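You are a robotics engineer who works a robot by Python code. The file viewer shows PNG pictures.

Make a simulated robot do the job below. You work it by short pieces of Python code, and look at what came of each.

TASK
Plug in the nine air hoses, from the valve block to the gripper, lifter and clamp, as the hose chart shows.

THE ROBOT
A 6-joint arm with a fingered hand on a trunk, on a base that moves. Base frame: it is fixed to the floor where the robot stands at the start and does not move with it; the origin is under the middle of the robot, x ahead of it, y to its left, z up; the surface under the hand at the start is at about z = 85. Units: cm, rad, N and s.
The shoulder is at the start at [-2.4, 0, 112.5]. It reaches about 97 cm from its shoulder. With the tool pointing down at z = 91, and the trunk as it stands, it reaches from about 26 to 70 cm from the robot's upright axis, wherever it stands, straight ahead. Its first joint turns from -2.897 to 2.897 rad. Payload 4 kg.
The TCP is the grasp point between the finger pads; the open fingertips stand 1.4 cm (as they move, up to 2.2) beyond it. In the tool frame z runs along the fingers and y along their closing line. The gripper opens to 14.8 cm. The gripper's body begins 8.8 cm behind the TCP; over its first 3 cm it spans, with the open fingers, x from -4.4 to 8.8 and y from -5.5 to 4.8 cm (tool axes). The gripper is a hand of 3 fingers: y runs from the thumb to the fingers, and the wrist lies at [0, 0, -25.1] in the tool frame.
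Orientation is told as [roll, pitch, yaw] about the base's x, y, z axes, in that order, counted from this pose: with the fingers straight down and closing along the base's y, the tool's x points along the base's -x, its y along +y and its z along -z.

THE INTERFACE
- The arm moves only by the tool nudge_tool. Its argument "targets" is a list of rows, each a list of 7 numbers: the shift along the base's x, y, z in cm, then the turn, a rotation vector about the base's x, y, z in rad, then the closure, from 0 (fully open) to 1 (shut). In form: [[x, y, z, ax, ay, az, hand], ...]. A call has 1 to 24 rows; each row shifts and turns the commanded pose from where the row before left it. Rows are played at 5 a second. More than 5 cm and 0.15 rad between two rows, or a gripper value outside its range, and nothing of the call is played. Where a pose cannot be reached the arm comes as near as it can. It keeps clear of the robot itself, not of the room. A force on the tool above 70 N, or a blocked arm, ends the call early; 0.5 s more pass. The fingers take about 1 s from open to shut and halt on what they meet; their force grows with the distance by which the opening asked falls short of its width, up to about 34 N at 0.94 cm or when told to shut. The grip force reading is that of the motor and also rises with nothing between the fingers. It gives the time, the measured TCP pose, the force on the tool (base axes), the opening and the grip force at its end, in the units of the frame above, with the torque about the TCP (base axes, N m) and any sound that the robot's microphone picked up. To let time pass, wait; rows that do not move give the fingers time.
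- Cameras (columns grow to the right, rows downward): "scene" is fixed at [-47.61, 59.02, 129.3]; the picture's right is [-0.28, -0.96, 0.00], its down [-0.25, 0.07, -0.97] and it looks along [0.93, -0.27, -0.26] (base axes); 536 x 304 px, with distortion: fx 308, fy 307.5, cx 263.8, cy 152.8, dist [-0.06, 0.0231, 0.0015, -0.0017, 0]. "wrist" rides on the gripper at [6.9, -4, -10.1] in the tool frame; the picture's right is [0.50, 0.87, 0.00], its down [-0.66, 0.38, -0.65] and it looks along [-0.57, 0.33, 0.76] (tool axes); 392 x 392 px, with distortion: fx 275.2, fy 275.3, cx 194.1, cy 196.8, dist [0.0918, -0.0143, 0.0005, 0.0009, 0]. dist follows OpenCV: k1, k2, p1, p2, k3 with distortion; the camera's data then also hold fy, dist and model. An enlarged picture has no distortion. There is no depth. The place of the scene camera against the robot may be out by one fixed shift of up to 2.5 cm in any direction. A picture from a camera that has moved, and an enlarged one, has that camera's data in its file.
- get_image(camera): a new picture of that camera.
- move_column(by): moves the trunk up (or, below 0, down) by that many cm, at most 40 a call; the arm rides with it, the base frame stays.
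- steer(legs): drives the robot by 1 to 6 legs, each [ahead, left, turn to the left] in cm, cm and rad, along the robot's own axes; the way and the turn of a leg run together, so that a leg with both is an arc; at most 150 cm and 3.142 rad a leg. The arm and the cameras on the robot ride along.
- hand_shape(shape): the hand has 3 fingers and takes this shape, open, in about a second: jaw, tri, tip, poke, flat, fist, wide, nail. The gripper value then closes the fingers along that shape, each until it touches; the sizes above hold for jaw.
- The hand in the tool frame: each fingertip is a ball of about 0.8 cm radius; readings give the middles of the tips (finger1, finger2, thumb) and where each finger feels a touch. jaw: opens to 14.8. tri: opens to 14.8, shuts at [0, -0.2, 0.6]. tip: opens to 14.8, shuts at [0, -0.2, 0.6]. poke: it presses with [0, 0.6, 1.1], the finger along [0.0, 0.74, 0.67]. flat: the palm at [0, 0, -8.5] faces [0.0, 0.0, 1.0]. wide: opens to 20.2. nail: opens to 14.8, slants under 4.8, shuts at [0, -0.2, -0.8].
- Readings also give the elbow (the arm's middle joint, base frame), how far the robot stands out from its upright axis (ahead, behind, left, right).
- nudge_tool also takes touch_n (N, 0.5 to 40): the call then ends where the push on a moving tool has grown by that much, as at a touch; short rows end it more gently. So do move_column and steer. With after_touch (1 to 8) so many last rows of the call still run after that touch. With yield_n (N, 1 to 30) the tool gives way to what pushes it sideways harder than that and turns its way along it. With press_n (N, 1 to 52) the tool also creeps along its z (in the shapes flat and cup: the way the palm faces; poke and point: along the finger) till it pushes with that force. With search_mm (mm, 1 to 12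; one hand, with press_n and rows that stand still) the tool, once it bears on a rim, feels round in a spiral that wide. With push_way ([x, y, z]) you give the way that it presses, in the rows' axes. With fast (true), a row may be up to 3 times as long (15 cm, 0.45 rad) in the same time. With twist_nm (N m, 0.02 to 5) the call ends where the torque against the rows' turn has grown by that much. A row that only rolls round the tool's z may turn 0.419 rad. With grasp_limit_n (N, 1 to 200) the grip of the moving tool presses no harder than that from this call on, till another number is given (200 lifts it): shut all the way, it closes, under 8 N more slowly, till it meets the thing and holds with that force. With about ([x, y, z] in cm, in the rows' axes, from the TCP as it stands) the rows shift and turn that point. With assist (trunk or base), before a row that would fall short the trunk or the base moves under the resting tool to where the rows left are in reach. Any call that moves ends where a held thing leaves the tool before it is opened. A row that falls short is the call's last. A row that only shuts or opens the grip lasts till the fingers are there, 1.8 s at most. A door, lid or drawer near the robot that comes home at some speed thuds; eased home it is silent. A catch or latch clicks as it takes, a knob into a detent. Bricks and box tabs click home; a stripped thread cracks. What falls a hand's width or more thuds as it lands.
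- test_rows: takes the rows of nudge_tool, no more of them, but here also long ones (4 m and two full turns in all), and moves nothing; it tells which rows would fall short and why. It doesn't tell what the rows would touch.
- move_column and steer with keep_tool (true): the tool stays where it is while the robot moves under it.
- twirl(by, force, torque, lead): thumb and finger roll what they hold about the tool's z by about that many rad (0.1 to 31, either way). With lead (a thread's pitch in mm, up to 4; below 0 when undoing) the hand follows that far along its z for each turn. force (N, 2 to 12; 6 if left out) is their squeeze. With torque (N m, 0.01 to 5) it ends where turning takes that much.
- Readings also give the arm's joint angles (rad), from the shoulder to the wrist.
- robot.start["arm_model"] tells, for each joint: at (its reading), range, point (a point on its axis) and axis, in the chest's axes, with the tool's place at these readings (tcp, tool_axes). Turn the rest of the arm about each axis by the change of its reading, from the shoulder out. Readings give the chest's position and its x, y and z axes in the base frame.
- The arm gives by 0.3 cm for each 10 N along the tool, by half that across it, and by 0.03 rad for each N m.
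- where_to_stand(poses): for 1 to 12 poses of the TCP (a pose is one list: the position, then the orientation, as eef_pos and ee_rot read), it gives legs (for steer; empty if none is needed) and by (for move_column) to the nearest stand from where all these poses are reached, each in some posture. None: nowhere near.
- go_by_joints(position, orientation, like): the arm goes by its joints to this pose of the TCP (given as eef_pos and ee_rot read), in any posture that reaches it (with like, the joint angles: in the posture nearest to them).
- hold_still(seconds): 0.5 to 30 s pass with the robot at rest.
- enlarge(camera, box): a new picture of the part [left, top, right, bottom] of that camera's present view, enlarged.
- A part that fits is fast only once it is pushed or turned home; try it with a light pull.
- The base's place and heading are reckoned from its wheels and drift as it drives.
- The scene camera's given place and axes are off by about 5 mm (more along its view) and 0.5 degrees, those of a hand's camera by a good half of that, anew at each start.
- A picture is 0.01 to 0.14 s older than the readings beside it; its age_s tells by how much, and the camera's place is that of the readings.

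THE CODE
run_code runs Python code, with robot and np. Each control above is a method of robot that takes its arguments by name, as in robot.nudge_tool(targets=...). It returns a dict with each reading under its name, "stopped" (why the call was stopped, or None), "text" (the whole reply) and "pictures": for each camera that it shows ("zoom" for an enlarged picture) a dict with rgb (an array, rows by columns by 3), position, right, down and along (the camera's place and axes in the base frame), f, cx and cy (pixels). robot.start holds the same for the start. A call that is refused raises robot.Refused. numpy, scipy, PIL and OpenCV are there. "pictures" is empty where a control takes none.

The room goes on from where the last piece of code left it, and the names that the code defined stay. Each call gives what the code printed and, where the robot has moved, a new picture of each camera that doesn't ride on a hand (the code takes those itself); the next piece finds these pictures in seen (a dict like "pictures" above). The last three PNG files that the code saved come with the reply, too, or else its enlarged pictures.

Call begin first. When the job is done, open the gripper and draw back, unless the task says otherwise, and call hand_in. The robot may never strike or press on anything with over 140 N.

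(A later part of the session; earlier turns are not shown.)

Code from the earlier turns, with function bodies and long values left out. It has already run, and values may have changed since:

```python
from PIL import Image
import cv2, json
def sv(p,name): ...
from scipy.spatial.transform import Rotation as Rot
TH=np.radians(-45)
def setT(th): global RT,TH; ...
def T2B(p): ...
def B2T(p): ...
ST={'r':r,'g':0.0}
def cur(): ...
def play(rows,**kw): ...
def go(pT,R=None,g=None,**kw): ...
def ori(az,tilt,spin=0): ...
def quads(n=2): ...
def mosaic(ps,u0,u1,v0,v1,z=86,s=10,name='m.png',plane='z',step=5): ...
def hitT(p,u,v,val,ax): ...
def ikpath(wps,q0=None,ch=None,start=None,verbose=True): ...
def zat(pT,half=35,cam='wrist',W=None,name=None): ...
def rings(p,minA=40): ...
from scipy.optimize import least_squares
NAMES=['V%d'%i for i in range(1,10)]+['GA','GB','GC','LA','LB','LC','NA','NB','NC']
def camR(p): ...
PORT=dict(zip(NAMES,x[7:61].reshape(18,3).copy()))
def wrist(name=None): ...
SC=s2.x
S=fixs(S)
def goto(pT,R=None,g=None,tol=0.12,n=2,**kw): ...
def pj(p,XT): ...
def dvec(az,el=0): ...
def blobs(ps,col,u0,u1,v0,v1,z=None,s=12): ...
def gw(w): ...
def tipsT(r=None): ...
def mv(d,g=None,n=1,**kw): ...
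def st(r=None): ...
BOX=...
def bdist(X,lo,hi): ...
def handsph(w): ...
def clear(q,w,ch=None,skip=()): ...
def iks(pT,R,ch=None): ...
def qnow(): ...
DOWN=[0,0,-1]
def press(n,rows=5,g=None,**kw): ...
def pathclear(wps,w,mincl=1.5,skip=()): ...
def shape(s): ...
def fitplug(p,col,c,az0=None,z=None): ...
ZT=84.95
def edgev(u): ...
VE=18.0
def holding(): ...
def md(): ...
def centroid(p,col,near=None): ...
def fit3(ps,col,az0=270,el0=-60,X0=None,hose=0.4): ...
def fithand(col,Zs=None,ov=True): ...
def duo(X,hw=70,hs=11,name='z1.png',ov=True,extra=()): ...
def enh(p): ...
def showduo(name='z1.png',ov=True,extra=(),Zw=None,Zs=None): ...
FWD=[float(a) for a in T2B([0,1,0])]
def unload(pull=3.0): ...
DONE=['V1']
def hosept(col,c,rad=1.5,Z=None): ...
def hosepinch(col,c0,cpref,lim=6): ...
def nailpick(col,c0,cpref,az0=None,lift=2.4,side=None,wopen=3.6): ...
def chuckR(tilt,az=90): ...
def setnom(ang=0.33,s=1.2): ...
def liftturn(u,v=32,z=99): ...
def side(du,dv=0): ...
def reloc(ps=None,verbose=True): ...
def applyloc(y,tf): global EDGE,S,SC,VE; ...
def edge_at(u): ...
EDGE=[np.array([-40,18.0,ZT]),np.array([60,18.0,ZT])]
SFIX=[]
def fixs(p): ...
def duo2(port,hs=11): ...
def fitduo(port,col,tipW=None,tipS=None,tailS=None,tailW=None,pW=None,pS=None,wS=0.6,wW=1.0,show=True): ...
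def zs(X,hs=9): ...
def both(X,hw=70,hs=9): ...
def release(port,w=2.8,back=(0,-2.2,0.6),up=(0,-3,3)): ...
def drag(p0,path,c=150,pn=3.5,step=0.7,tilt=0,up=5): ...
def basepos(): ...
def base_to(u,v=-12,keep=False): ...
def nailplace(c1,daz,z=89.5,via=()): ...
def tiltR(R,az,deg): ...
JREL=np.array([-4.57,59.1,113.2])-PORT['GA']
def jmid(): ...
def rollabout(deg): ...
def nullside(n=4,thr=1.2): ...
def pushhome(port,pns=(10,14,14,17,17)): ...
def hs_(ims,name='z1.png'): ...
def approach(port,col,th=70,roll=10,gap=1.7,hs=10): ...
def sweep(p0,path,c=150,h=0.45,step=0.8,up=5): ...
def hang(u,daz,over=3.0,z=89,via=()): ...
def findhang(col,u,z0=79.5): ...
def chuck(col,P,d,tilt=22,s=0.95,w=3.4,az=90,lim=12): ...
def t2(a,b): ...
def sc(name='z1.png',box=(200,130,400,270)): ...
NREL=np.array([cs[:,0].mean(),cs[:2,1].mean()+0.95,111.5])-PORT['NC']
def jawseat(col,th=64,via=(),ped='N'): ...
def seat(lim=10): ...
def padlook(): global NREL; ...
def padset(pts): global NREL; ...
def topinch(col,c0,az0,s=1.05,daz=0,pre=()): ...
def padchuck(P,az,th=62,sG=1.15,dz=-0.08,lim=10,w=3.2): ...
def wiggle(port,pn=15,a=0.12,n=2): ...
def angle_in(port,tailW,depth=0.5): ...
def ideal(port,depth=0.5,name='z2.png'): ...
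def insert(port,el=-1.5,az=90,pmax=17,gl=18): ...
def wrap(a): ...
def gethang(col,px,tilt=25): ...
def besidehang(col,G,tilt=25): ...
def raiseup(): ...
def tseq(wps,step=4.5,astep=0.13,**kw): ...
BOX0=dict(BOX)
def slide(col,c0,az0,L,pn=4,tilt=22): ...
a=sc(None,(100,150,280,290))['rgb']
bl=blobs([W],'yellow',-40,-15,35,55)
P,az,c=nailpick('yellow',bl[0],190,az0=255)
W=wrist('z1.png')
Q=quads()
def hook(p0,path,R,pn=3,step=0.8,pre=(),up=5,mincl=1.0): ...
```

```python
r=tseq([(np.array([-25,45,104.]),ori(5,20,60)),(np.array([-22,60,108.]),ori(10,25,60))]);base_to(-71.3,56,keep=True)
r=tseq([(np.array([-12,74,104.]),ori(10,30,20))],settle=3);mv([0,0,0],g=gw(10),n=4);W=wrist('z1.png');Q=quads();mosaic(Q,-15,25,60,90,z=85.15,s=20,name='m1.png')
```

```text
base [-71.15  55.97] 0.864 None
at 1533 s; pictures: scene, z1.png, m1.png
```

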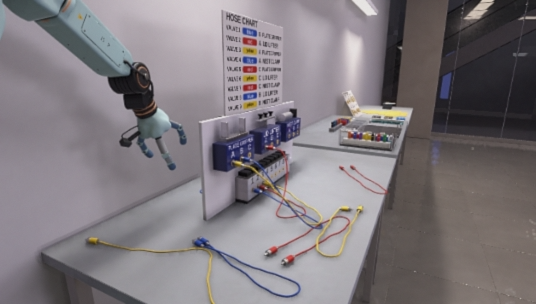

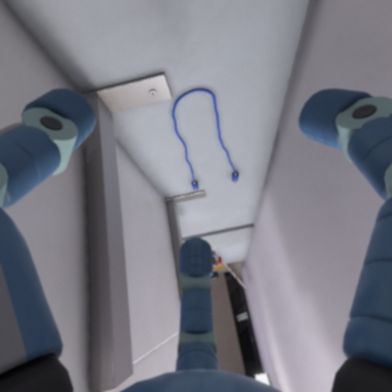

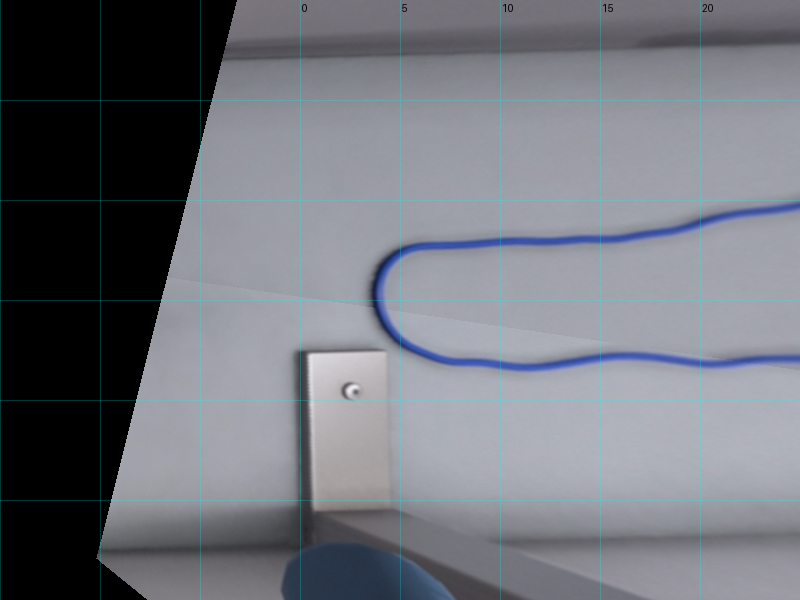

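```python
hook((6.0,75.2),[(2,76.5),(-14,77),(-21,74),(-25,65)],ori(12,22,60))
r=tseq([(np.array([-22,62,112.]),ori(20,25,130))],settle=2);mv([0,0,0],g=0,n=5);W=wrist('z1.png');sc('z2.png',(80,150,320,304))
```

```text
(1.07, 'panel', 'fore')
STOPPED stopped in row 7: the force on the tool changed by as much as was asked; the commanded pose now lies on the row's line, as far along as the tool got
tips [[ 7.27 76.53 86.23]
 [ 7.61 74.85 86.23]
 [ 6.15 75.46 85.75]]
T [-24.33  65.29  86.83] F [1.01 0.53 3.7 ] w 0.48 ff 0.1 tips [[0.79, 0.51, 0.61], [-0.92, 0.49, 0.61], [-0.01, -1.03, 0.57]] touch [None, None, [0.15, -1.15, 1.54]] | None []
at 1562 s; pictures: scene, z1.png, z2.png
```

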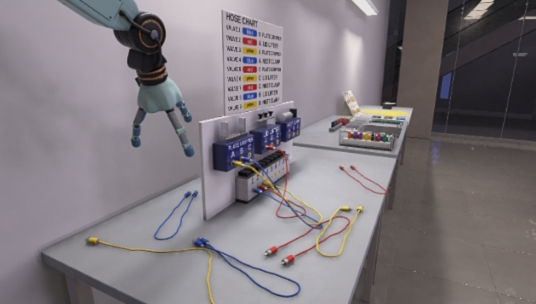

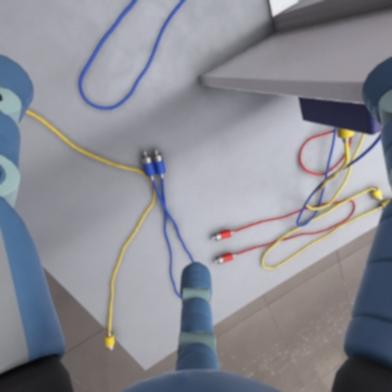

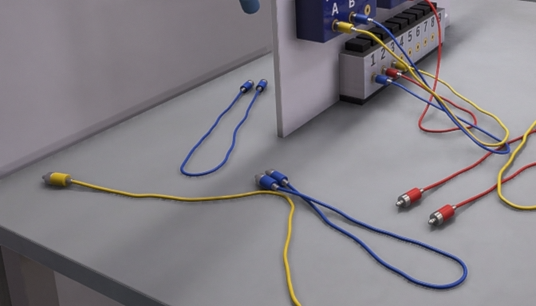

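```python
r=tseq([(np.array([-23,52,99.]),ori(20,22,60))],settle=3);W=wrist('z1.png');Z=zat([-21,51,85.5],95,W=W)
mosaic([Z],-30,-10,40,60,z=85.5,s=40,name='m1.png',step=2)
```

```text
at 1565 s; pictures: scene, z1.png, m1.png
```

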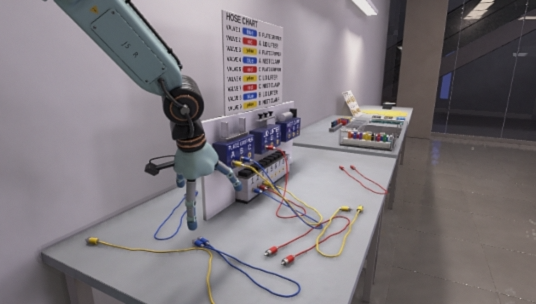

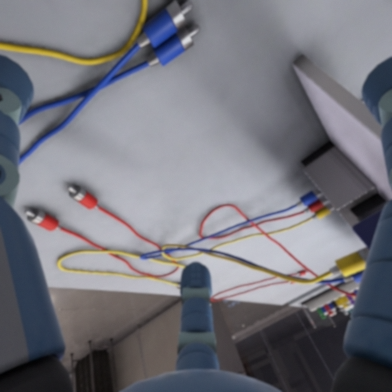

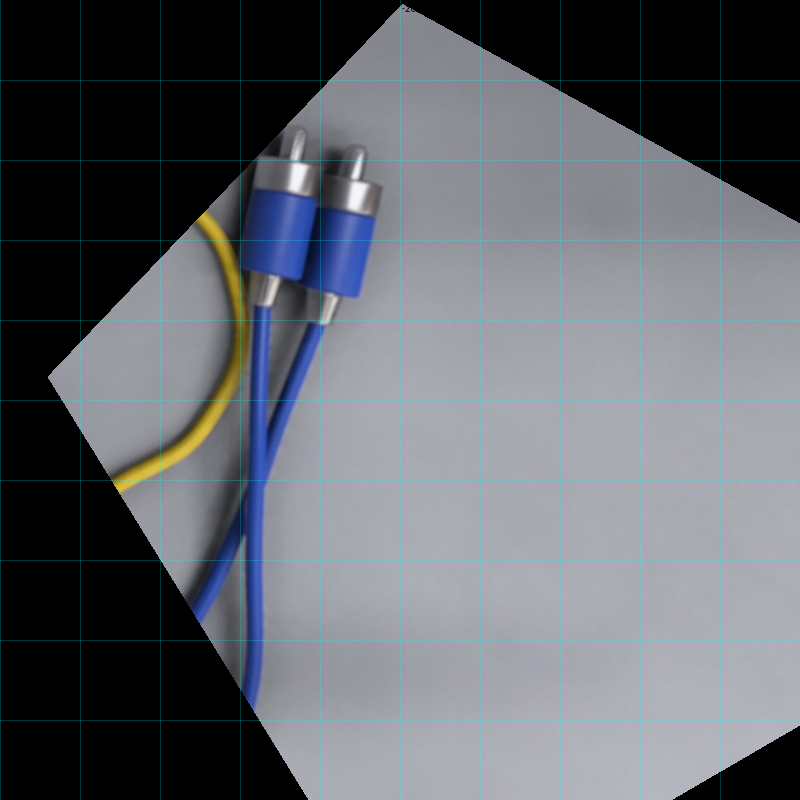

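```python
R=ori(82,25,60);mv([0,0,0],g=gw(5),n=5)
ft=np.array(ST['r']['fingertips'])@R.T@RT;low=ft[ft[:,2].argmin()];print(ft)
V=np.array([-22.35,53.9,ZT+0.9]);X=V-low
wps=[(X+[0,-2,9],R),(X+[0,0,2.4],R)];print(ikpath(wps),pathclear(wps+[(X,R),(X+[7,-1.8,0],R)],5,mincl=0.8));tseq(wps,settle=2);goto(X+[0,0,2.2],R)
Z=zat(V,110);sv(Z,'z1.png');print(tipsT());zs(V+[0,0,1],12);mosaic([Z],-30,-14,48,60,z=85.68,s=40,name='m1.png',step=2)
```

```text
[[-2.55  2.21  0.29]
 [ 3.06  1.33  0.17]
 [-0.41 -2.69 -1.97]]
  q [ 1.83  0.54  0.    1.87  0.73  0.96 -2.14] margin 0.43 err 0.000 minq6 0.53 elbow [-48.98  52.88 141.41] wrist [-23.42  44.1  119.53]
  q [ 1.77  0.65  0.    1.91  0.85  0.82 -2.24] margin 0.43 err 0.000 minq6 0.53 elbow [-45.61  53.34 138.7 ] wrist [-23.42  46.1  112.93]
(array([ 1.77,  0.65,  0.  ,  1.91,  0.85,  0.82, -2.24]), np.float64(0.42643406821518903), np.float64(2.9832725622360445e-05), np.float64(0.5275843999173702)) (3.96, 'panel', 'dip')
[[-24.39  58.81  90.4 ]
 [-18.78  57.94  90.28]
 [-22.24  53.9   88.15]]
at 1573 s; pictures: scene, z1.png, m1.png
```

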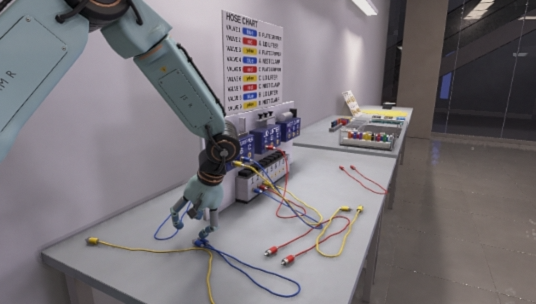

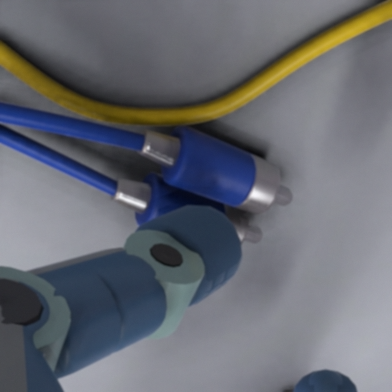

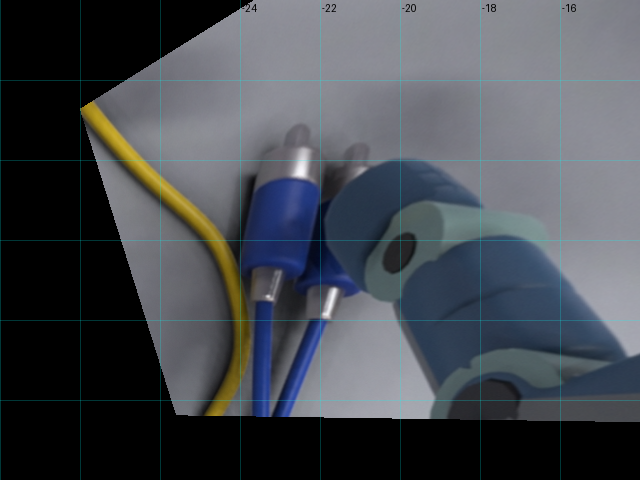

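```python
r=mv([0,0.2,-2.15],n=12,touch_n=5);st();print(tipsT())
if tipsT()[2,2]<86.4:
    r=mv([6.3,-1.4,0],n=14,touch_n=5);st()
r=mv([0,-1,6],n=4);W=wrist();Z=zat([-19,52,85.5],110,W=W);mosaic([W,Z],-30,-8,42,62,z=85.6,s=36,name='m1.png',step=2);sc('z2.png',(150,200,290,290))
```

```text
STOPPED stopped in row 9: the force on the tool changed by as much as was asked; the commanded pose now lies on the row's line, as far along as the tool got
T [-21.9   56.62  89.27] F [0.09 0.49 2.8 ] w 5.09 ff 0.1 tips [[2.83, 1.79, 0.51], [-2.85, 1.65, 0.58], [0.01, -3.21, 0.63]] touch [None, None, [-0.5, -3.57, 1.37]] | stopped in row 9: the force on the tool changed by as much as was asked; the commanded pose now lies on the row's line, as far along as the tool got []
[[-24.45  58.83  89.55]
 [-18.84  57.96  89.44]
 [-22.27  54.    87.35]]
at 1576 s; pictures: scene, m1.png, z2.png
```

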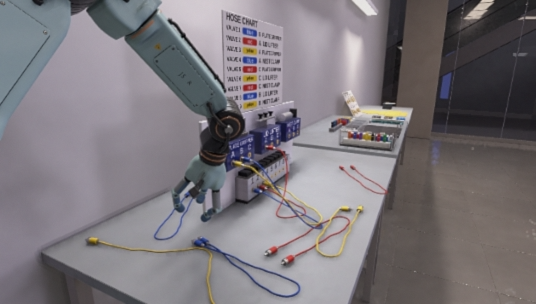

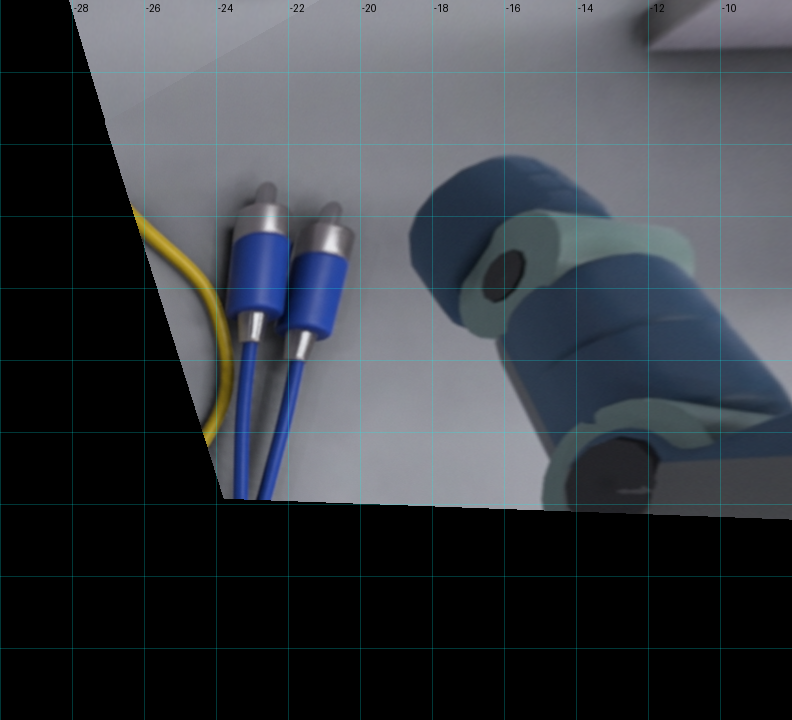

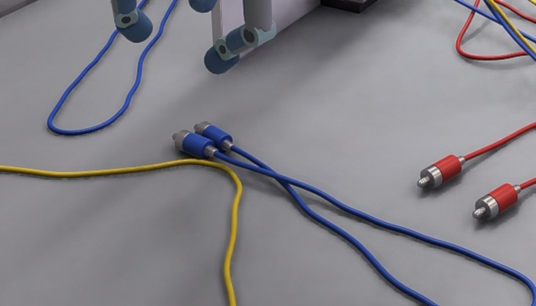

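```python
def tipto(p,z,R,**kw): 
    ft=np.array(ST['r']['fingertips'])@R.T@RT;low=ft[ft[:,2].argmin()];return goto(np.array([p[0],p[1],z])-low,R,**kw)
tipto((-22.95,54.4),88.2,R);r=mv([0,0,-1.3],n=7,touch_n=2);press(3,rows=4);print(tipsT()[2])
r=play([list(T2B(dvec(88)*0.5))+[0,0,0,ST['g']]]*11,press_n=3,push_way=DOWN);st();r=mv([0,0,2.5],n=2)
tipto((-23.5,53.6),88.2,R);r=mv([0,0,-2.0],n=8,touch_n=2.5);print(tipsT()[2],r['stopped'])
if tipsT()[2,2]<86.5:
    r=mv([7.3,-1.4,0],n=14,touch_n=5);st()
r=mv([-1,-1,7],n=4);W=wrist();Z=zat([-19,54,85.5],130,W=W);mosaic([W,Z],-30,-8,42,66,z=85.6,s=30,name='m1.png',step=2);sc('z2.png',(150,200,290,290))
```

```text
STOPPED stopped in row 7: the force on the tool changed by as much as was asked; the commanded pose now lies on the row's line, as far along as the tool got
[-22.98  54.62  87.48]
T [-22.34  62.63  89.31] F [-0.52 -0.76 -0.3 ] w 5.21 ff 0.0 tips [[2.83, 1.79, 0.51], [-2.85, 1.65, 0.58], [-0.02, -3.35, 0.62]] touch [None, None, [0.09, -3.55, 1.41]] | None []
[-23.59  53.66  86.35] None
T [-16.21  54.66  88.22] F [-0.14  0.   -0.4 ] w 5.11 ff 0.1 tips [[2.83, 1.79, 0.51], [-2.85, 1.65, 0.58], [0.01, -3.23, 0.67]] touch None | None []
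at 1593 s; pictures: scene, m1.png, z2.png
```

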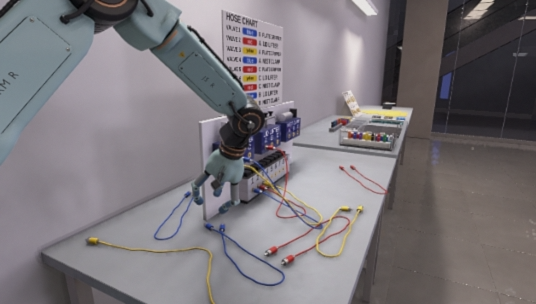

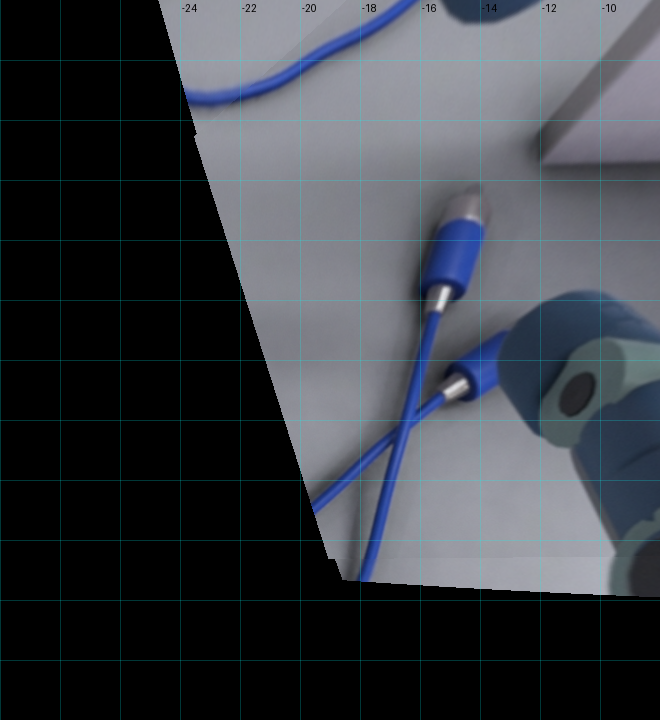

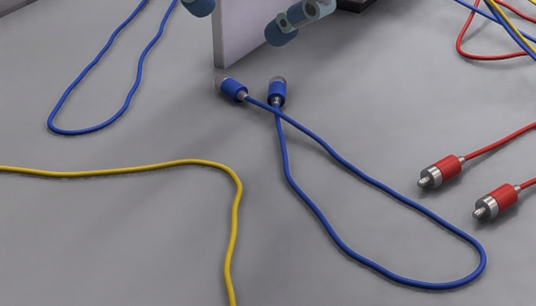

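```python
BOX['panel']=([-12.1,60.6,85],[54,63.5,114]);BOX['G']=([-8.4,56.0,99],[8.4,61.5,114])
r=tseq([(np.array([-20,52,97.]),ori(20,22,60))],settle=2);mv([0,0,0],g=gw(8),n=4)
W=wrist();Z=zat([-14.5,55.5,85.6],70,W=W);mosaic([W,Z],-24,-6,46,64,z=85.68,s=40,name='m1.png',step=2)
P1,a1=fitplug(Z,'blue',(-15,57.5),72,85.68)[:2];P2,a2=fitplug(Z,'blue',(-13.7,54),40,85.68)[:2];print(P1,a1,P2,a2)
for az_,t in [(-20,28),(-35,28),(-50,28)]:
    for sp in (60,300):
        R=ori(az_,t,sp);s=iks(np.array([-12.5,55.5,88]),R);print(az_,sp,s[:1],[clear(q,3,skip=('tip',)) for q in s[:1]])
```

```text
[-15.33  56.33  85.68] 73.61560596186732 [-14.74  53.26  85.68] 34.66733170307279
-20 60 [array([ 1.48,  0.66,  0.  ,  1.92, -0.63,  0.15,  1.12])] [(0.2, 'panel', 'pip')]
-20 300 [array([ 1.48,  0.66,  0.  ,  1.92, -0.63,  0.15, -0.97])] [(0.2, 'panel', 'pip')]
-35 60 [array([ 1.43,  0.69,  0.  ,  1.85, -0.7 ,  0.32,  1.47])] [(-0.08, 'panel', 'base')]
-35 300 [array([ 1.43,  0.69,  0.  ,  1.85, -0.7 ,  0.32, -0.63])] [(-0.08, 'panel', 'base')]
-50 60 [array([ 1.4 ,  0.72,  0.  ,  1.75, -0.63,  0.5 ,  1.65])] [(-0.5, 'panel', 'palm')]
-50 300 [array([ 1.4 ,  0.72,  0.  ,  1.75, -0.63,  0.5 , -0.44])] [(-0.5, 'panel', 'palm')]
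at 1597 s; pictures: scene, m1.png
```

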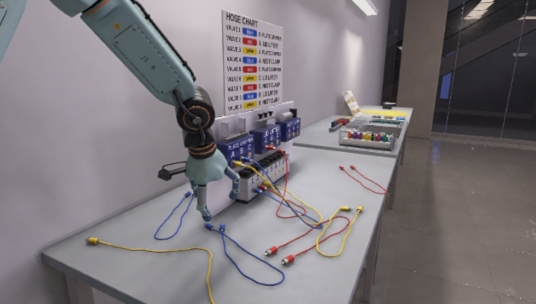

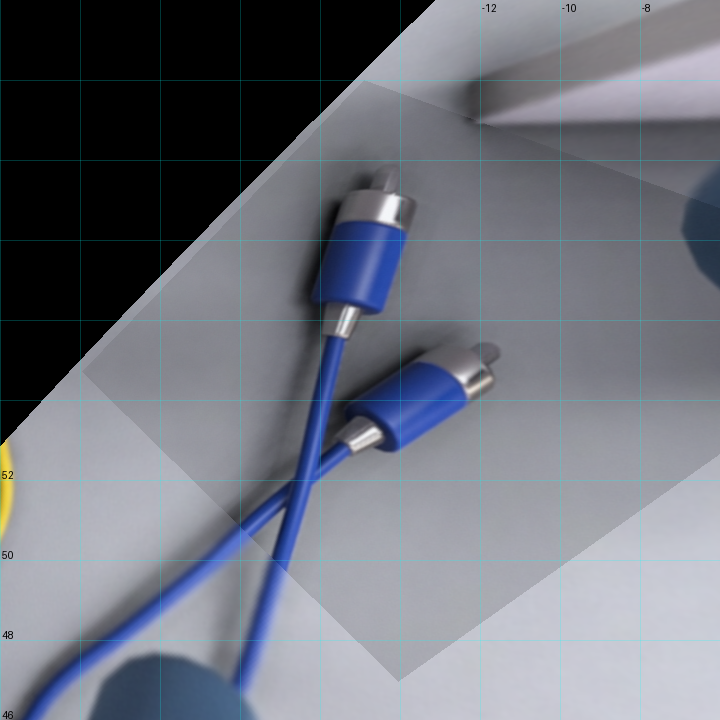

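```python
def segd(X,a,b):
    t=np.clip((X-a)@(b-a)/((b-a)@(b-a)),0,1);return np.linalg.norm(X-a-np.outer(t,b-a),axis=1)
V=np.array([-13.45,56.05,86.15]);res=[]
for az_ in range(-40,100,10):
  for t in (20,28,36,44):
    for sp in range(0,360,15):
      for w in (3,4.5):
        R=ori(az_,t,sp);C,rad,nm=handsph(w);Xr=C@R.T@RT;ti=[0,5,10];k=ti[Xr[ti,2].argmin()];X=V-Xr[k];S_=X+Xr
        c=min((bdist(S_,*BOX[n])-rad).min() for n in('panel','G'))
        m=np.ones(len(rad),bool);m[k]=False
        c2=min((segd(S_,P,P+dvec(a)*2.7)-rad-0.73)[m].min() for P,a in((P1,a1),(P2,a2)));c3=(S_[:,2]-rad-ZT)[m].min()
        res.append((min(c/3,c2,c3),az_,t,sp,w,c,c2,c3,X))
res.sort(key=lambda x:-x[0])
for x in res[:14]: print(np.round(x[:8],2),iks(x[8],ori(*x[1:4]))[:1])
print(qnow())
```

```text
[  0.4  -40.    20.     0.     4.5    1.47   0.5    0.4 ] [array([ 1.5 ,  0.7 ,  0.  ,  1.82, -0.28,  0.39,  0.03])]
[  0.4  -40.    20.   240.     4.5    1.47   0.5    0.4 ] [array([ 1.5 ,  0.7 ,  0.  ,  1.81, -0.28,  0.39, -2.07])]
[  0.39 -30.    20.     0.     4.5    1.97   0.39   0.4 ] [array([ 1.53,  0.69,  0.  ,  1.83, -0.17,  0.33, -0.26])]
[  0.39 -30.    20.   240.     4.5    1.97   0.39   0.4 ] [array([ 1.53,  0.69,  0.  ,  1.83, -0.17,  0.33, -2.35])]
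[  0.32 -40.    20.   225.     4.5    1.9    0.32   0.87] [array([ 1.51,  0.71,  0.  ,  1.79, -0.27,  0.41, -2.34])]
[  0.32 -40.    20.   345.     4.5    1.9    0.32   0.87] [array([ 1.51,  0.71,  0.  ,  1.79, -0.27,  0.41, -0.25])]
[  0.3 -20.   20.    0.    4.5   2.5   0.3   0.4] [array([ 1.56,  0.69,  0.  ,  1.84,  0.02,  0.28, -0.63])]
[  0.3 -20.   20.  240.    4.5   2.5   0.3   0.4] [array([ 1.56,  0.69,  0.  ,  1.84,  0.02,  0.28, -2.72])]
[ 0.29 70.   36.    0.    4.5   1.16  0.29  0.4 ] [array([ 1.8 ,  0.91,  0.  ,  1.57, -2.08, -0.91, -0.08])]
[  0.29  70.    36.   120.     4.5    1.16   0.29   0.4 ] [array([ 1.8 ,  0.91,  0.  ,  1.57,  1.06,  0.91, -1.13])]
[  0.29  70.    36.   240.     4.5    1.16   0.29   0.4 ] [array([1.8 , 0.91, 0.  , 1.57, 1.06, 0.91, 0.96])]
[  0.29 -40.    28.     0.     4.5    1.6    0.29   0.4 ] [array([ 1.45,  0.68,  0.  ,  1.9 , -0.79,  0.32,  0.57])]
[  0.29 -40.    28.   240.     4.5    1.6    0.29   0.4 ] [array([ 1.45,  0.68,  0.  ,  1.9 , -0.79,  0.32, -1.52])]
[  0.27  70.    28.   120.     3.     0.98   0.27   0.4 ] [array([ 1.76,  0.87,  0.  ,  1.58,  0.9 ,  0.83, -0.98])]
[ 1.76  0.4   0.    2.07  0.78  0.47 -1.14]
at 1597 s; pictures: none, as the robot has not moved
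```

```python
R=ori(72,38,240);w=4.2;mv([0,0,0],g=gw(w),n=4)
ft=np.array(ST['r']['fingertips'])@R.T@RT;X=np.array([-13.3,56.15,86.15])-ft[0];print(X+ft)
C,rad,nm=handsph(w);S_=X+C@R.T@RT
print([(round(float((segd(S_,P,P+dvec(a)*2.7)-rad-0.73).min()),2),nm[(segd(S_,P,P+dvec(a)*2.7)-rad).argmin()]) for P,a in((P1,a1),(P2,a2))])
wps=[(np.array([-22,50,99.]),ori(60,30,150)),(X+[-2,-3,7],R),(X+[0,0,2.2],R)];print(ikpath(wps),pathclear(wps+[(X,R),(X+[-7,1,0],R)],w,mincl=0.8))
tseq(wps,settle=2);goto(X+[0,0,2.0],R);r=mv([0,0,-2.0],n=9,touch_n=2.5);print(tipsT(),r['stopped'])
if tipsT()[0,2]<86.5:
    r=mv([-7.6,0.8,0],n=15,touch_n=5);st()
r=mv([0,-1,6],n=4);mv([0,0,0],g=gw(8),n=4);W=wrist();Z=zat([-19,54,85.5],130,W=W);mosaic([W,Z],-30,-8,42,66,z=85.6,s=30,name='m1.png',step=2);sc('z2.png',(150,200,290,290))
```

```text
[[-13.3   56.15  86.15]
 [-17.96  57.69  86.18]
 [-14.5   60.12  88.8 ]]
[(0.63, 'tip'), (-0.33, 'dip')]
  q [ 1.96  0.47  0.    1.98  0.91  0.88 -0.47] margin 0.51 err 0.000 minq6 0.52 elbow [-51.93  51.02 143.24] wrist [-28.27  39.14 120.71]
  q [1.89 0.69 0.   1.81 1.04 0.99 0.88] margin 0.51 err 0.000 minq6 0.52 elbow [-45.26  49.93 138.2 ] wrist [-22.14  39.88 114.25]
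  q [1.81 0.79 0.   1.76 1.12 0.92 0.84] margin 0.51 err 0.000 minq6 0.52 elbow [-42.18  51.03 135.08] wrist [-20.14  42.88 109.45]
(array([1.81, 0.79, 0.  , 1.76, 1.12, 0.92, 0.84]), np.float64(0.5088394342509228), np.float64(7.963275924140127e-06), np.float64(0.5152223525503841)) (1.65, 'panel', 'dip')
STOPPED stopped in row 9: the force on the tool changed by as much as was asked; the commanded pose now lies on the row's line, as far along as the tool got
[[-13.34  56.22  86.69]
 [-18.12  57.77  86.7 ]
 [-14.64  60.18  89.3 ]] stopped in row 9: the force on the tool changed by as much as was asked; the commanded pose now lies on the row's line, as far along as the tool got
at 1611 s; pictures: scene, m1.png, z2.png
```

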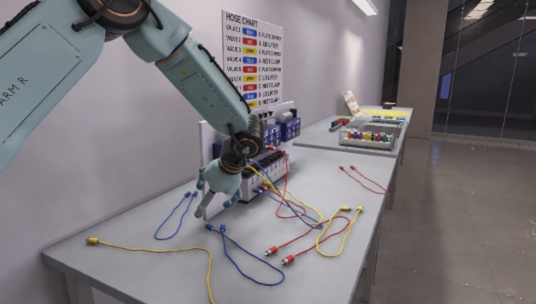

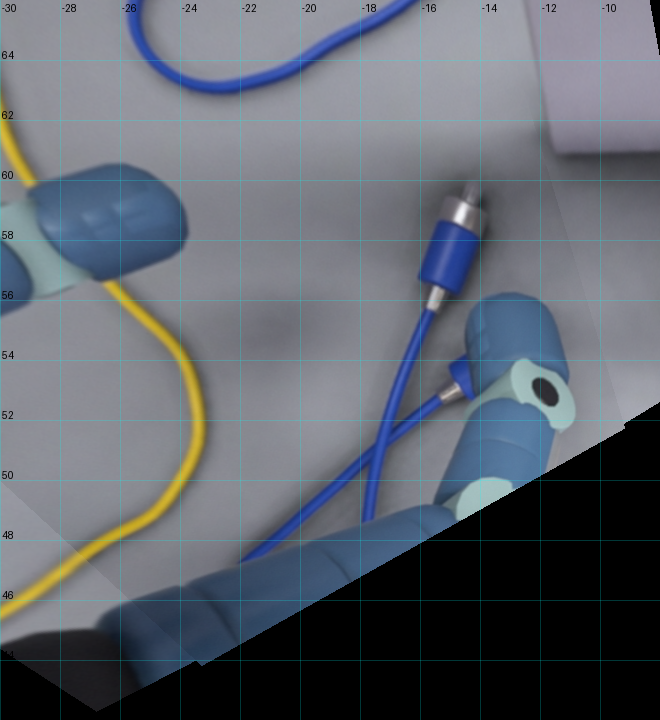

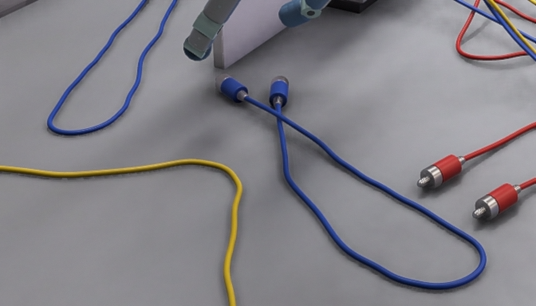

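```python
mv([0,0,0],g=gw(w),n=4);X=np.array([-13.25,57.45,86.25])-ft[0]
wps=[(X+[0,0,2.2],R)];print(pathclear(wps+[(X,R),(X+[-7,0,0],R)],w,mincl=0.8))
tseq(wps,settle=2);goto(X+[0,0,2.0],R);r=mv([0,0,-2.0],n=9,touch_n=2.5);print(tipsT(),r['stopped'])
if tipsT()[0,2]<86.75:
    r=mv([-7.4,-0.2,0],n=15,touch_n=5);st()
r=mv([0,-3,7],n=4);mv([0,0,0],g=gw(10),n=4);W=wrist();Z=zat([-19,54,85.5],130,W=W);mosaic([W,Z],-30,-8,42,66,z=85.6,s=30,name='m1.png',step=2);sc('z2.png',(150,200,290,290))
```

```text
Traceback (most recent call last):
  File "code203", line 2, in <module>
    wps=[(X+[0,0,2.2],R)];print(pathclear(wps+[(X,R),(X+[-7,0,0],R)],w,mincl=0.8))
                                ~~~~~~~~~^^^^^^^^^^^^^^^^^^^^^^^^^^^^^^^^^^^^^^^^
  File "code45", line 11, in pathclear
    if worst[0]<mincl or mm<0.03 or me>0.01: raise Exception('path: %s margin %.2f err %.3f q %s'%(worst,mm,me,q))
                                             ^^^^^^^^^^^^^^^^^^^^^^^^^^^^^^^^^^^^^^^^^^^^^^^^^^^^^^^^^^^^^^^^^^^^^
Exception: path: (0.45, 'G', 'cam') margin 0.54 err 0.000 q [1.8  0.73 0.   2.02 1.28 0.85 0.61]
at 1612 s; pictures: scene
```

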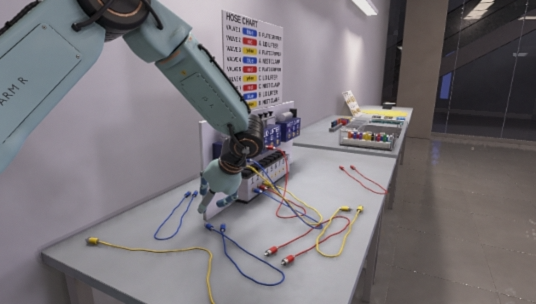

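```python
best=[]
for az_ in (72,80,88,96):
  for t in (42,48,54):
    for sp in (240,232):
      for vv in (57.4,57.9):
        R=ori(az_,t,sp);C,rad,nm=handsph(3.9);Xr=C@R.T@RT;X=np.array([-13.15,vv,86.25])-Xr[0];S_=X+Xr
        c=min((bdist(S_+[0,0,dz],*BOX[n])-rad).min() for n in('panel','G') for dz in(0,2.2))
        c1=(segd(S_,P1,P1+dvec(a1)*2.7)-rad-0.73).min();c2=(segd(S_,P2,P2+dvec(a2)*2.7)-rad-0.73).min();c3=(S_[:,2]-rad-ZT).min()
        best.append((min(c/2.5,c1+0.2,c2+0.1,c3),az_,t,sp,vv,c,c1,c2,c3))
best.sort(reverse=True)
for x in best[:6]: print(np.round(x,2))
_,az_,t,sp,vv=best[0][:5];w=3.9;R=ori(az_,t,sp);mv([0,0,0],g=gw(w),n=3);ft=np.array(ST['r']['fingertips'])@R.T@RT;X=np.array([-13.15,vv,86.25])-ft[0]
wps=[(X+[-0.5,-1.5,4],R),(X+[0,0,2.0],R)];print(pathclear(wps+[(X,R),(X+[-7,0,0],R)],w,mincl=0.7))
tseq(wps,settle=2);goto(X+[0,0,2.0],R);r=mv([0,0,-2.0],n=9,touch_n=2.5);print(tipsT(),r['stopped'])
if tipsT()[0,2]<86.75:
    r=mv([-7.4,-0.2,0],n=15,touch_n=5);st()
r=mv([0,-3,7],n=4);mv([0,0,0],g=gw(10),n=4);W=wrist();Z=zat([-19,54,85.5],130,W=W);mosaic([W,Z],-30,-8,42,66,z=85.6,s=30,name='m1.png',step=2);sc('z2.png',(150,200,290,290))
```

```text
[  0.42  96.    54.   240.    57.9    1.25   0.22   0.36   0.5 ]
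[  0.39  80.    48.   240.    57.9    1.45   0.22   0.29   0.5 ]
[  0.35  72.    48.   240.    57.9    1.65   0.22   0.25   0.5 ]
[  0.34  72.    42.   240.    57.9    0.86   0.22   0.4    0.5 ]
[  0.33  88.    54.   240.    57.9    2.01   0.22   0.23   0.5 ]
[  0.31  88.    48.   240.    57.9    0.77   0.22   0.37   0.5 ]
(1.29, 'G', 'cam')
[[-13.08  57.78  86.2 ]
 [-17.66  57.16  86.14]
 [-15.67  59.96  89.5 ]] None
T [-22.86  57.55  87.55] F [0.01 0.42 1.  ] w 3.79 ff 0.1 tips [[2.37, 1.35, 0.64], [-2.26, 1.44, 0.56], [0.0, -2.8, 0.66]] touch None | None []
at 1625 s; pictures: scene, m1.png, z2.png
```

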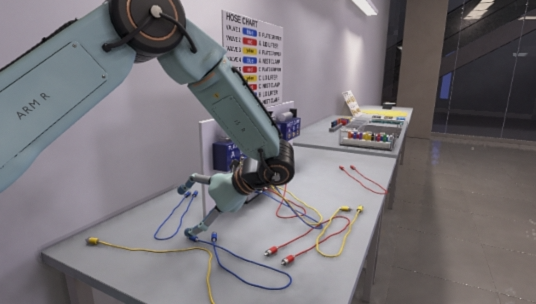

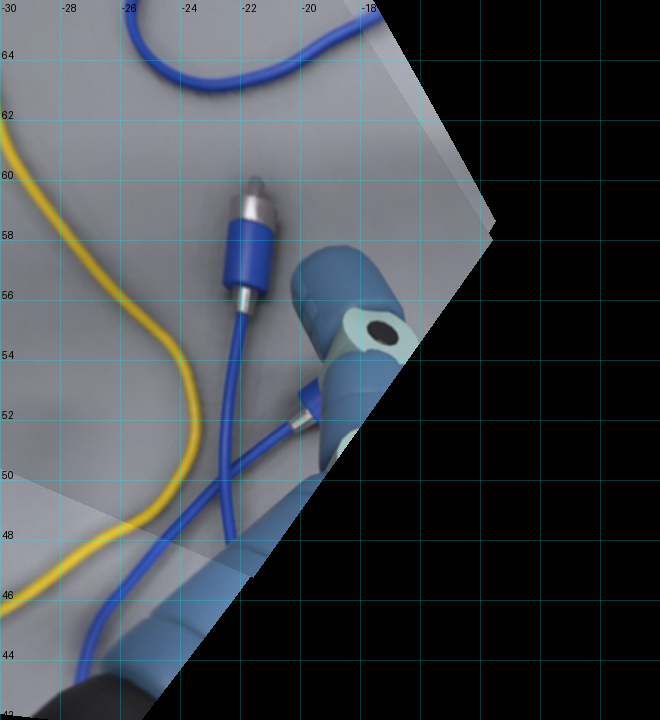

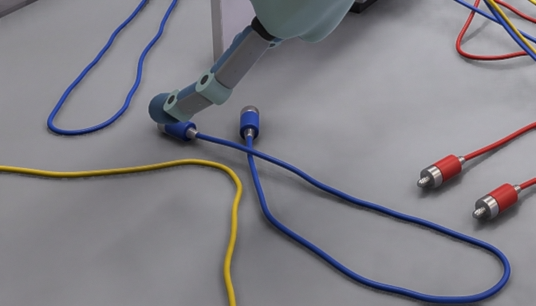

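```python
r=tseq([(np.array([-23,53,98.]),ori(90,25,200))]);r=tseq([(np.array([-21,55,97.]),ori(20,8,130)),(np.array([-20,54,96.]),ori(-65,22,60))],settle=2);print(qnow())
W=wrist();Z=zat([-20,55,85.6],80,W=W);P1,a1=fitplug(Z,'blue',(-21.7,57.7),86,85.68)[:2];P2,a2=fitplug(Z,'blue',(-18.7,53.3),35,85.68)[:2];print(P1,a1,P2,a2)
mosaic([W,Z],-28,-10,46,64,z=85.68,s=36,name='m1.png',step=2)
```

```text
[ 1.45  0.48  0.    1.89 -0.35  0.68  1.57]
[-22.    56.19  85.68] 83.88250832925758 [-19.79  52.18  85.68] 37.325914601974034
at 1629 s; pictures: scene, m1.png
```

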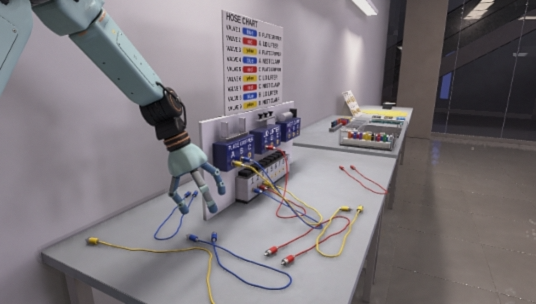

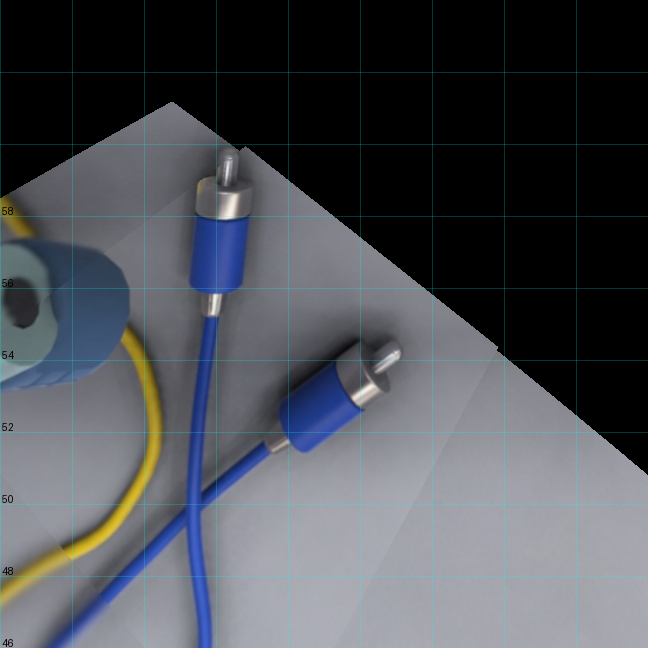

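```python
R=ori(-65,22,60);mv([0,0,0],g=gw(5),n=4)
tipto((-19.8,54.6),88.6,R);r=mv([0,0,-2.4],n=9,touch_n=2.5);print(tipsT(),r['stopped'])
if tipsT()[:,2].min()<86.5:
    r=mv(dvec(-52)*9.5,n=16,touch_n=5);st()
r=mv([-1,1,7],n=4);sc('z2.png',(150,200,290,290))
```

```text
[[-15.54  51.61  88.02]
 [-20.67  49.17  88.04]
 [-19.93  54.48  86.11]] None
T [-12.94  44.66  87.87] F [-0.7   0.31 -0.7 ] w 5.02 ff 0.1 tips [[2.77, 1.57, 0.58], [-2.91, 1.6, 0.57], [0.01, -3.29, 0.67]] touch None | None []
at 1640 s; pictures: scene, z2.png
```

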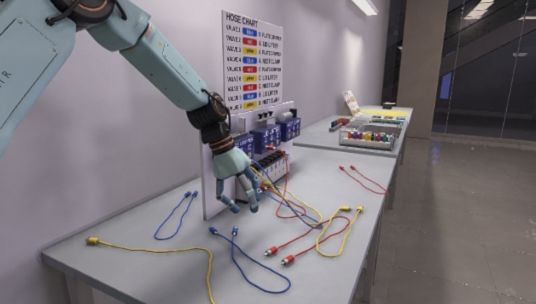

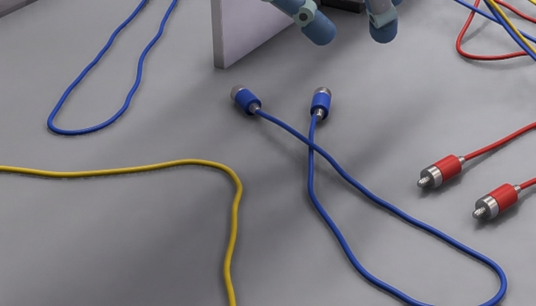

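```python
r=tseq([(np.array([-20,52,104.]),ori(-20,12,100)),(np.array([-22,62,112.]),ori(20,15,150))]);print(qnow())
base_to(-73,-11);print(B2T(cur()[0]));b=basepos()
r=tseq([(np.array([b[0]+42,b[1]+32,114.]),ori(50,25,170)),(np.array([b[0]+18,b[1]+48,114.]),ori(90,35,175))]);print(qnow())
base_to(-36,-9);print(ST['r']['robot x, y, heading'])
BOX.update(BOX0);BOX.pop('foot',None)
r=tseq([(np.array([2,38,110.]),ori(80,62,190))],settle=3);W=wrist('z1.png');y,tf,n=reloc()
```

```text
[1.54 0.17 0.   1.81 0.26 0.92 1.18]
base [-73.   -10.87] 0.866 None
[-23.76  -4.52 112.  ]
[ 0.56 -0.01  0.    1.94  0.62  0.61  1.1 ]
base [-37.29  -9.13] 0.878 None
[-33.5, 18.75, 0.878]
reloc n 2 shift [-0.67  0.67  0.04] rot deg 0.92 rms 0.27
at 1655 s; pictures: scene, z1.png
```

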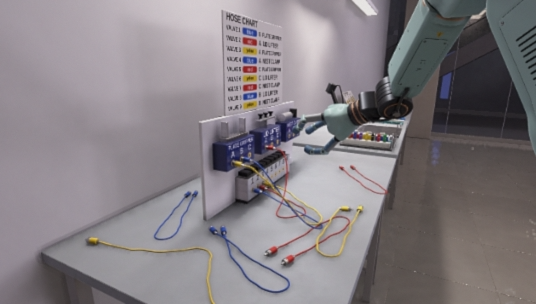

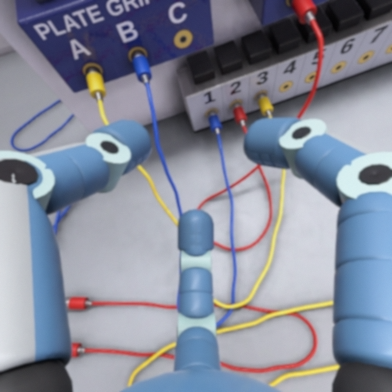

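```python
print(FWD,DOWN,EDGE,SFIX[-1][0],len(SFIX))
mv([0,0,0],g=0,n=3);r=tseq([(np.array([12,33,110.]),ori(68,66,185))],settle=3);W=wrist('z1.png');Q=quads(3)
M=np.array([PORT[n] for n in NAMES])
for p in Q:
    for u,v,a,b in rings(p,60):
        X=hitT(p,u,v,PORT['V5'][1],1);d=np.linalg.norm(M-X,axis=1);print(NAMES[d.argmin()],X-M[d.argmin()])
```

```text
[0.6819983600624986, 0.7313537016191706, 0.0] [0, 0, -1] [array([-39.71,  16.91,  84.95]), array([60.29, 17.87, 84.95])] [ 0.26  0.11  0.   -0.  ] 4
GC [-0.69  0.15  0.18]
V5 [-1.06  0.    0.79]
V6 [-1.21 -0.03  0.9 ]
V7 [-1.37 -0.06  1.  ]
V8 [-1.57 -0.09  1.1 ]
LB [-1.05  0.03  0.46]
V9 [-1.78 -0.1   1.18]
at 1658 s; pictures: scene, z1.png
```

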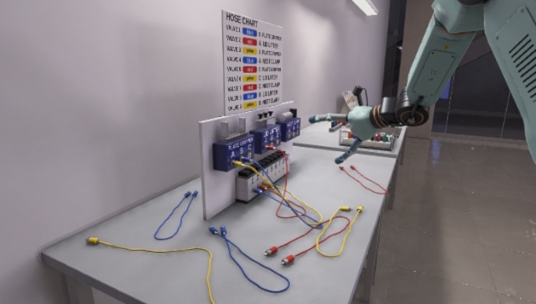

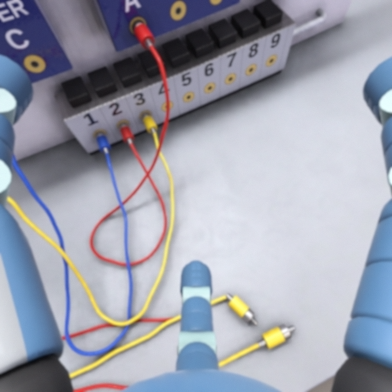

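```python
def tfB(y,tf):
    Rb=Rot.from_euler('z',y[3]).as_matrix();return Rb,T2B(tf(y,np.zeros(3)))
SB=[np.eye(3),np.zeros(3)]
for y_,tf_ in SFIX:
    Rb,tb=tfB(y_,tf_);SB=[Rb@SB[0],Rb@SB[1]+tb]
old=fixs(robot.start['pictures']['scene'])['position']
def fixs(p):
    if p.get('fixed'): return p
    p=dict(p);C=SB[0]@camR(p)@Rot.from_rotvec(SC[3:]).as_matrix();p['position']=SB[0]@(np.array(p['position'])+SC[:3])+SB[1]
    p['right'],p['down'],p['along']=C.T;p['fixed']=True;return p
print(old,fixs(robot.start['pictures']['scene'])['position'])
BREL={k:(np.array(lo)-PORT['V5']*[1,1,0],np.array(hi)-PORT['V5']*[1,1,0]) for k,(lo,hi) in BOX.items()}
BREL['table'][1][0]=84.8-21.2
def reloc(ps=None,gate=1.7,rp=0.01):
    ps=ps or quads(3);obs=[];M=np.array([PORT[n] for n in NAMES])
    for p in ps:
        for u,v,a,b in rings(p,60):
            X=hitT(p,u,v,PORT['V5'][1],1);d=np.linalg.norm(M-X,axis=1)
            if d.min()<gate and NAMES[d.argmin()] not in DONE: obs.append((p,u,v,d.argmin()))
    c0=np.array([B2T(ps[0]['position'])[0],57,95])
    def tf(y,X): return (np.array(X)-c0)@Rot.from_euler('z',y[3]).as_matrix().T+c0+y[:3]
    if not obs: print('reloc: no rings');return np.zeros(4),tf,0
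    def f(y): return np.r_[np.concatenate([pj(p,tf(y,M[j]))[0]-[u,v] for p,u,v,j in obs])/0.7,y[:2]/1.5,y[2]/0.15,y[3]/rp]
    s=least_squares(f,np.zeros(4),loss='soft_l1');y=s.x
    print('reloc n',len(obs),'shift',y[:3],'rot deg %.2f'%np.degrees(y[3]),'rms %.2f'%(0.7*np.sqrt(np.mean(s.fun[:-4]**2))))
    return y,tf,len(obs)
def applyloc(y,tf):
    global VE,EDGE,SB,FWD,S
    Rb,tb=tfB(y,tf);SB=[Rb@SB[0],Rb@SB[1]+tb]
    PB={n:T2B(tf(y,PORT[n])) for n in NAMES};EB=[T2B(tf(y,e)) for e in EDGE]
    d=B2T(PB['V8']-PB['V1']+PB['NC']-PB['GA']);setT(TH+np.arctan2(d[1],d[0]))
    for n in NAMES: PORT[n]=B2T(PB[n])
    EDGE=[B2T(e) for e in EB];VE=edge_at(20);FWD=[float(a) for a in T2B([0,1,0])];S=fixs(robot.start['pictures']['scene'])
    for k,(lo,hi) in BREL.items(): BOX[k]=(list(lo+PORT['V5']*[1,1,0]),list(hi+PORT['V5']*[1,1,0]))
    print('TH %.2f V5'%np.degrees(TH),PORT['V5'],'edge %.2f'%VE)
y,tf,n=reloc(Q,gate=2.4,rp=0.05);applyloc(y*[1,1,0,1],tf);y,tf,n=reloc(Q);print(basepos(),EDGE)
```

```text
[-49.72  58.66 126.77] [-49.72  58.66 126.77]
reloc n 7 shift [-0.79  0.64 -0.08] rot deg 1.07 rms 0.18
TH -41.42 V5 [21.91 56.91 89.12] edge 17.75
reloc n 7 shift [-0.    0.   -0.08] rot deg 0.00 rms 0.18
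[-37.56  -8.11] [array([-39.27,  17.72,  84.95]), array([60.73, 17.78, 84.95])]
at 1658 s; pictures: none, as the robot has not moved
```

```python
def pedJ(ped): return (PORT['GA']+JREL if ped=='G' else PORT['NC']+NREL)+[0,-0.55,0]
def padlook(ped='N',name='z2.png'):
    J=pedJ(ped);R=ori(90,64,240);X=J+[0,0,0.8]-B2T(R@np.array([0,0.4,0.57]))
    r=go(X+[0,-7,1.5],R,g=gw(5));r=goto(X+[0,-3.0,0.6],R);mv([0,0,0],n=2)
    Z=zat(J,60);ST['Zp']=Z
    im=cv2.resize(np.asarray(enh(Z)['rgb']).astype(np.uint8),None,fx=2,fy=2,interpolation=cv2.INTER_CUBIC)
    hw,d0,d1=(0.44,-0.4,2.6) if ped=='N' else (0.6,-0.55,1.65)
    for du in(-hw,hw):
        for dv in(d0,d1):
            p=pj(Z,J+[du,dv,0.02])[0]*2;cv2.circle(im,(int(p[0]),int(p[1])),4,(0,255,0),1)
    Image.fromarray(im).save(name);r=mv([0,-6,1],n=2)
r=tseq([(np.array([0,40,114.]),ori(85,64,215)),(np.array([-4,48,116.]),ori(90,64,240))]);padlook('G')
r=tseq([(np.array([-18,45,108.]),ori(85,50,215)),(np.array([-20,47,99.]),ori(80,45,200))],settle=3);mv([0,0,0],g=gw(12),n=4)
W=wrist('z1.png');Q=quads();mosaic(Q,-40,0,25,68,z=85.6,s=20,name='m1.png');print(blobs(Q,'blue',-30,-5,38,62))
```

```text
[(np.float64(-15.46), np.float64(56.46)), (np.float64(-14.37), np.float64(53.85))]
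at 1669 s; pictures: scene, z2.png, z1.png, m1.png
```

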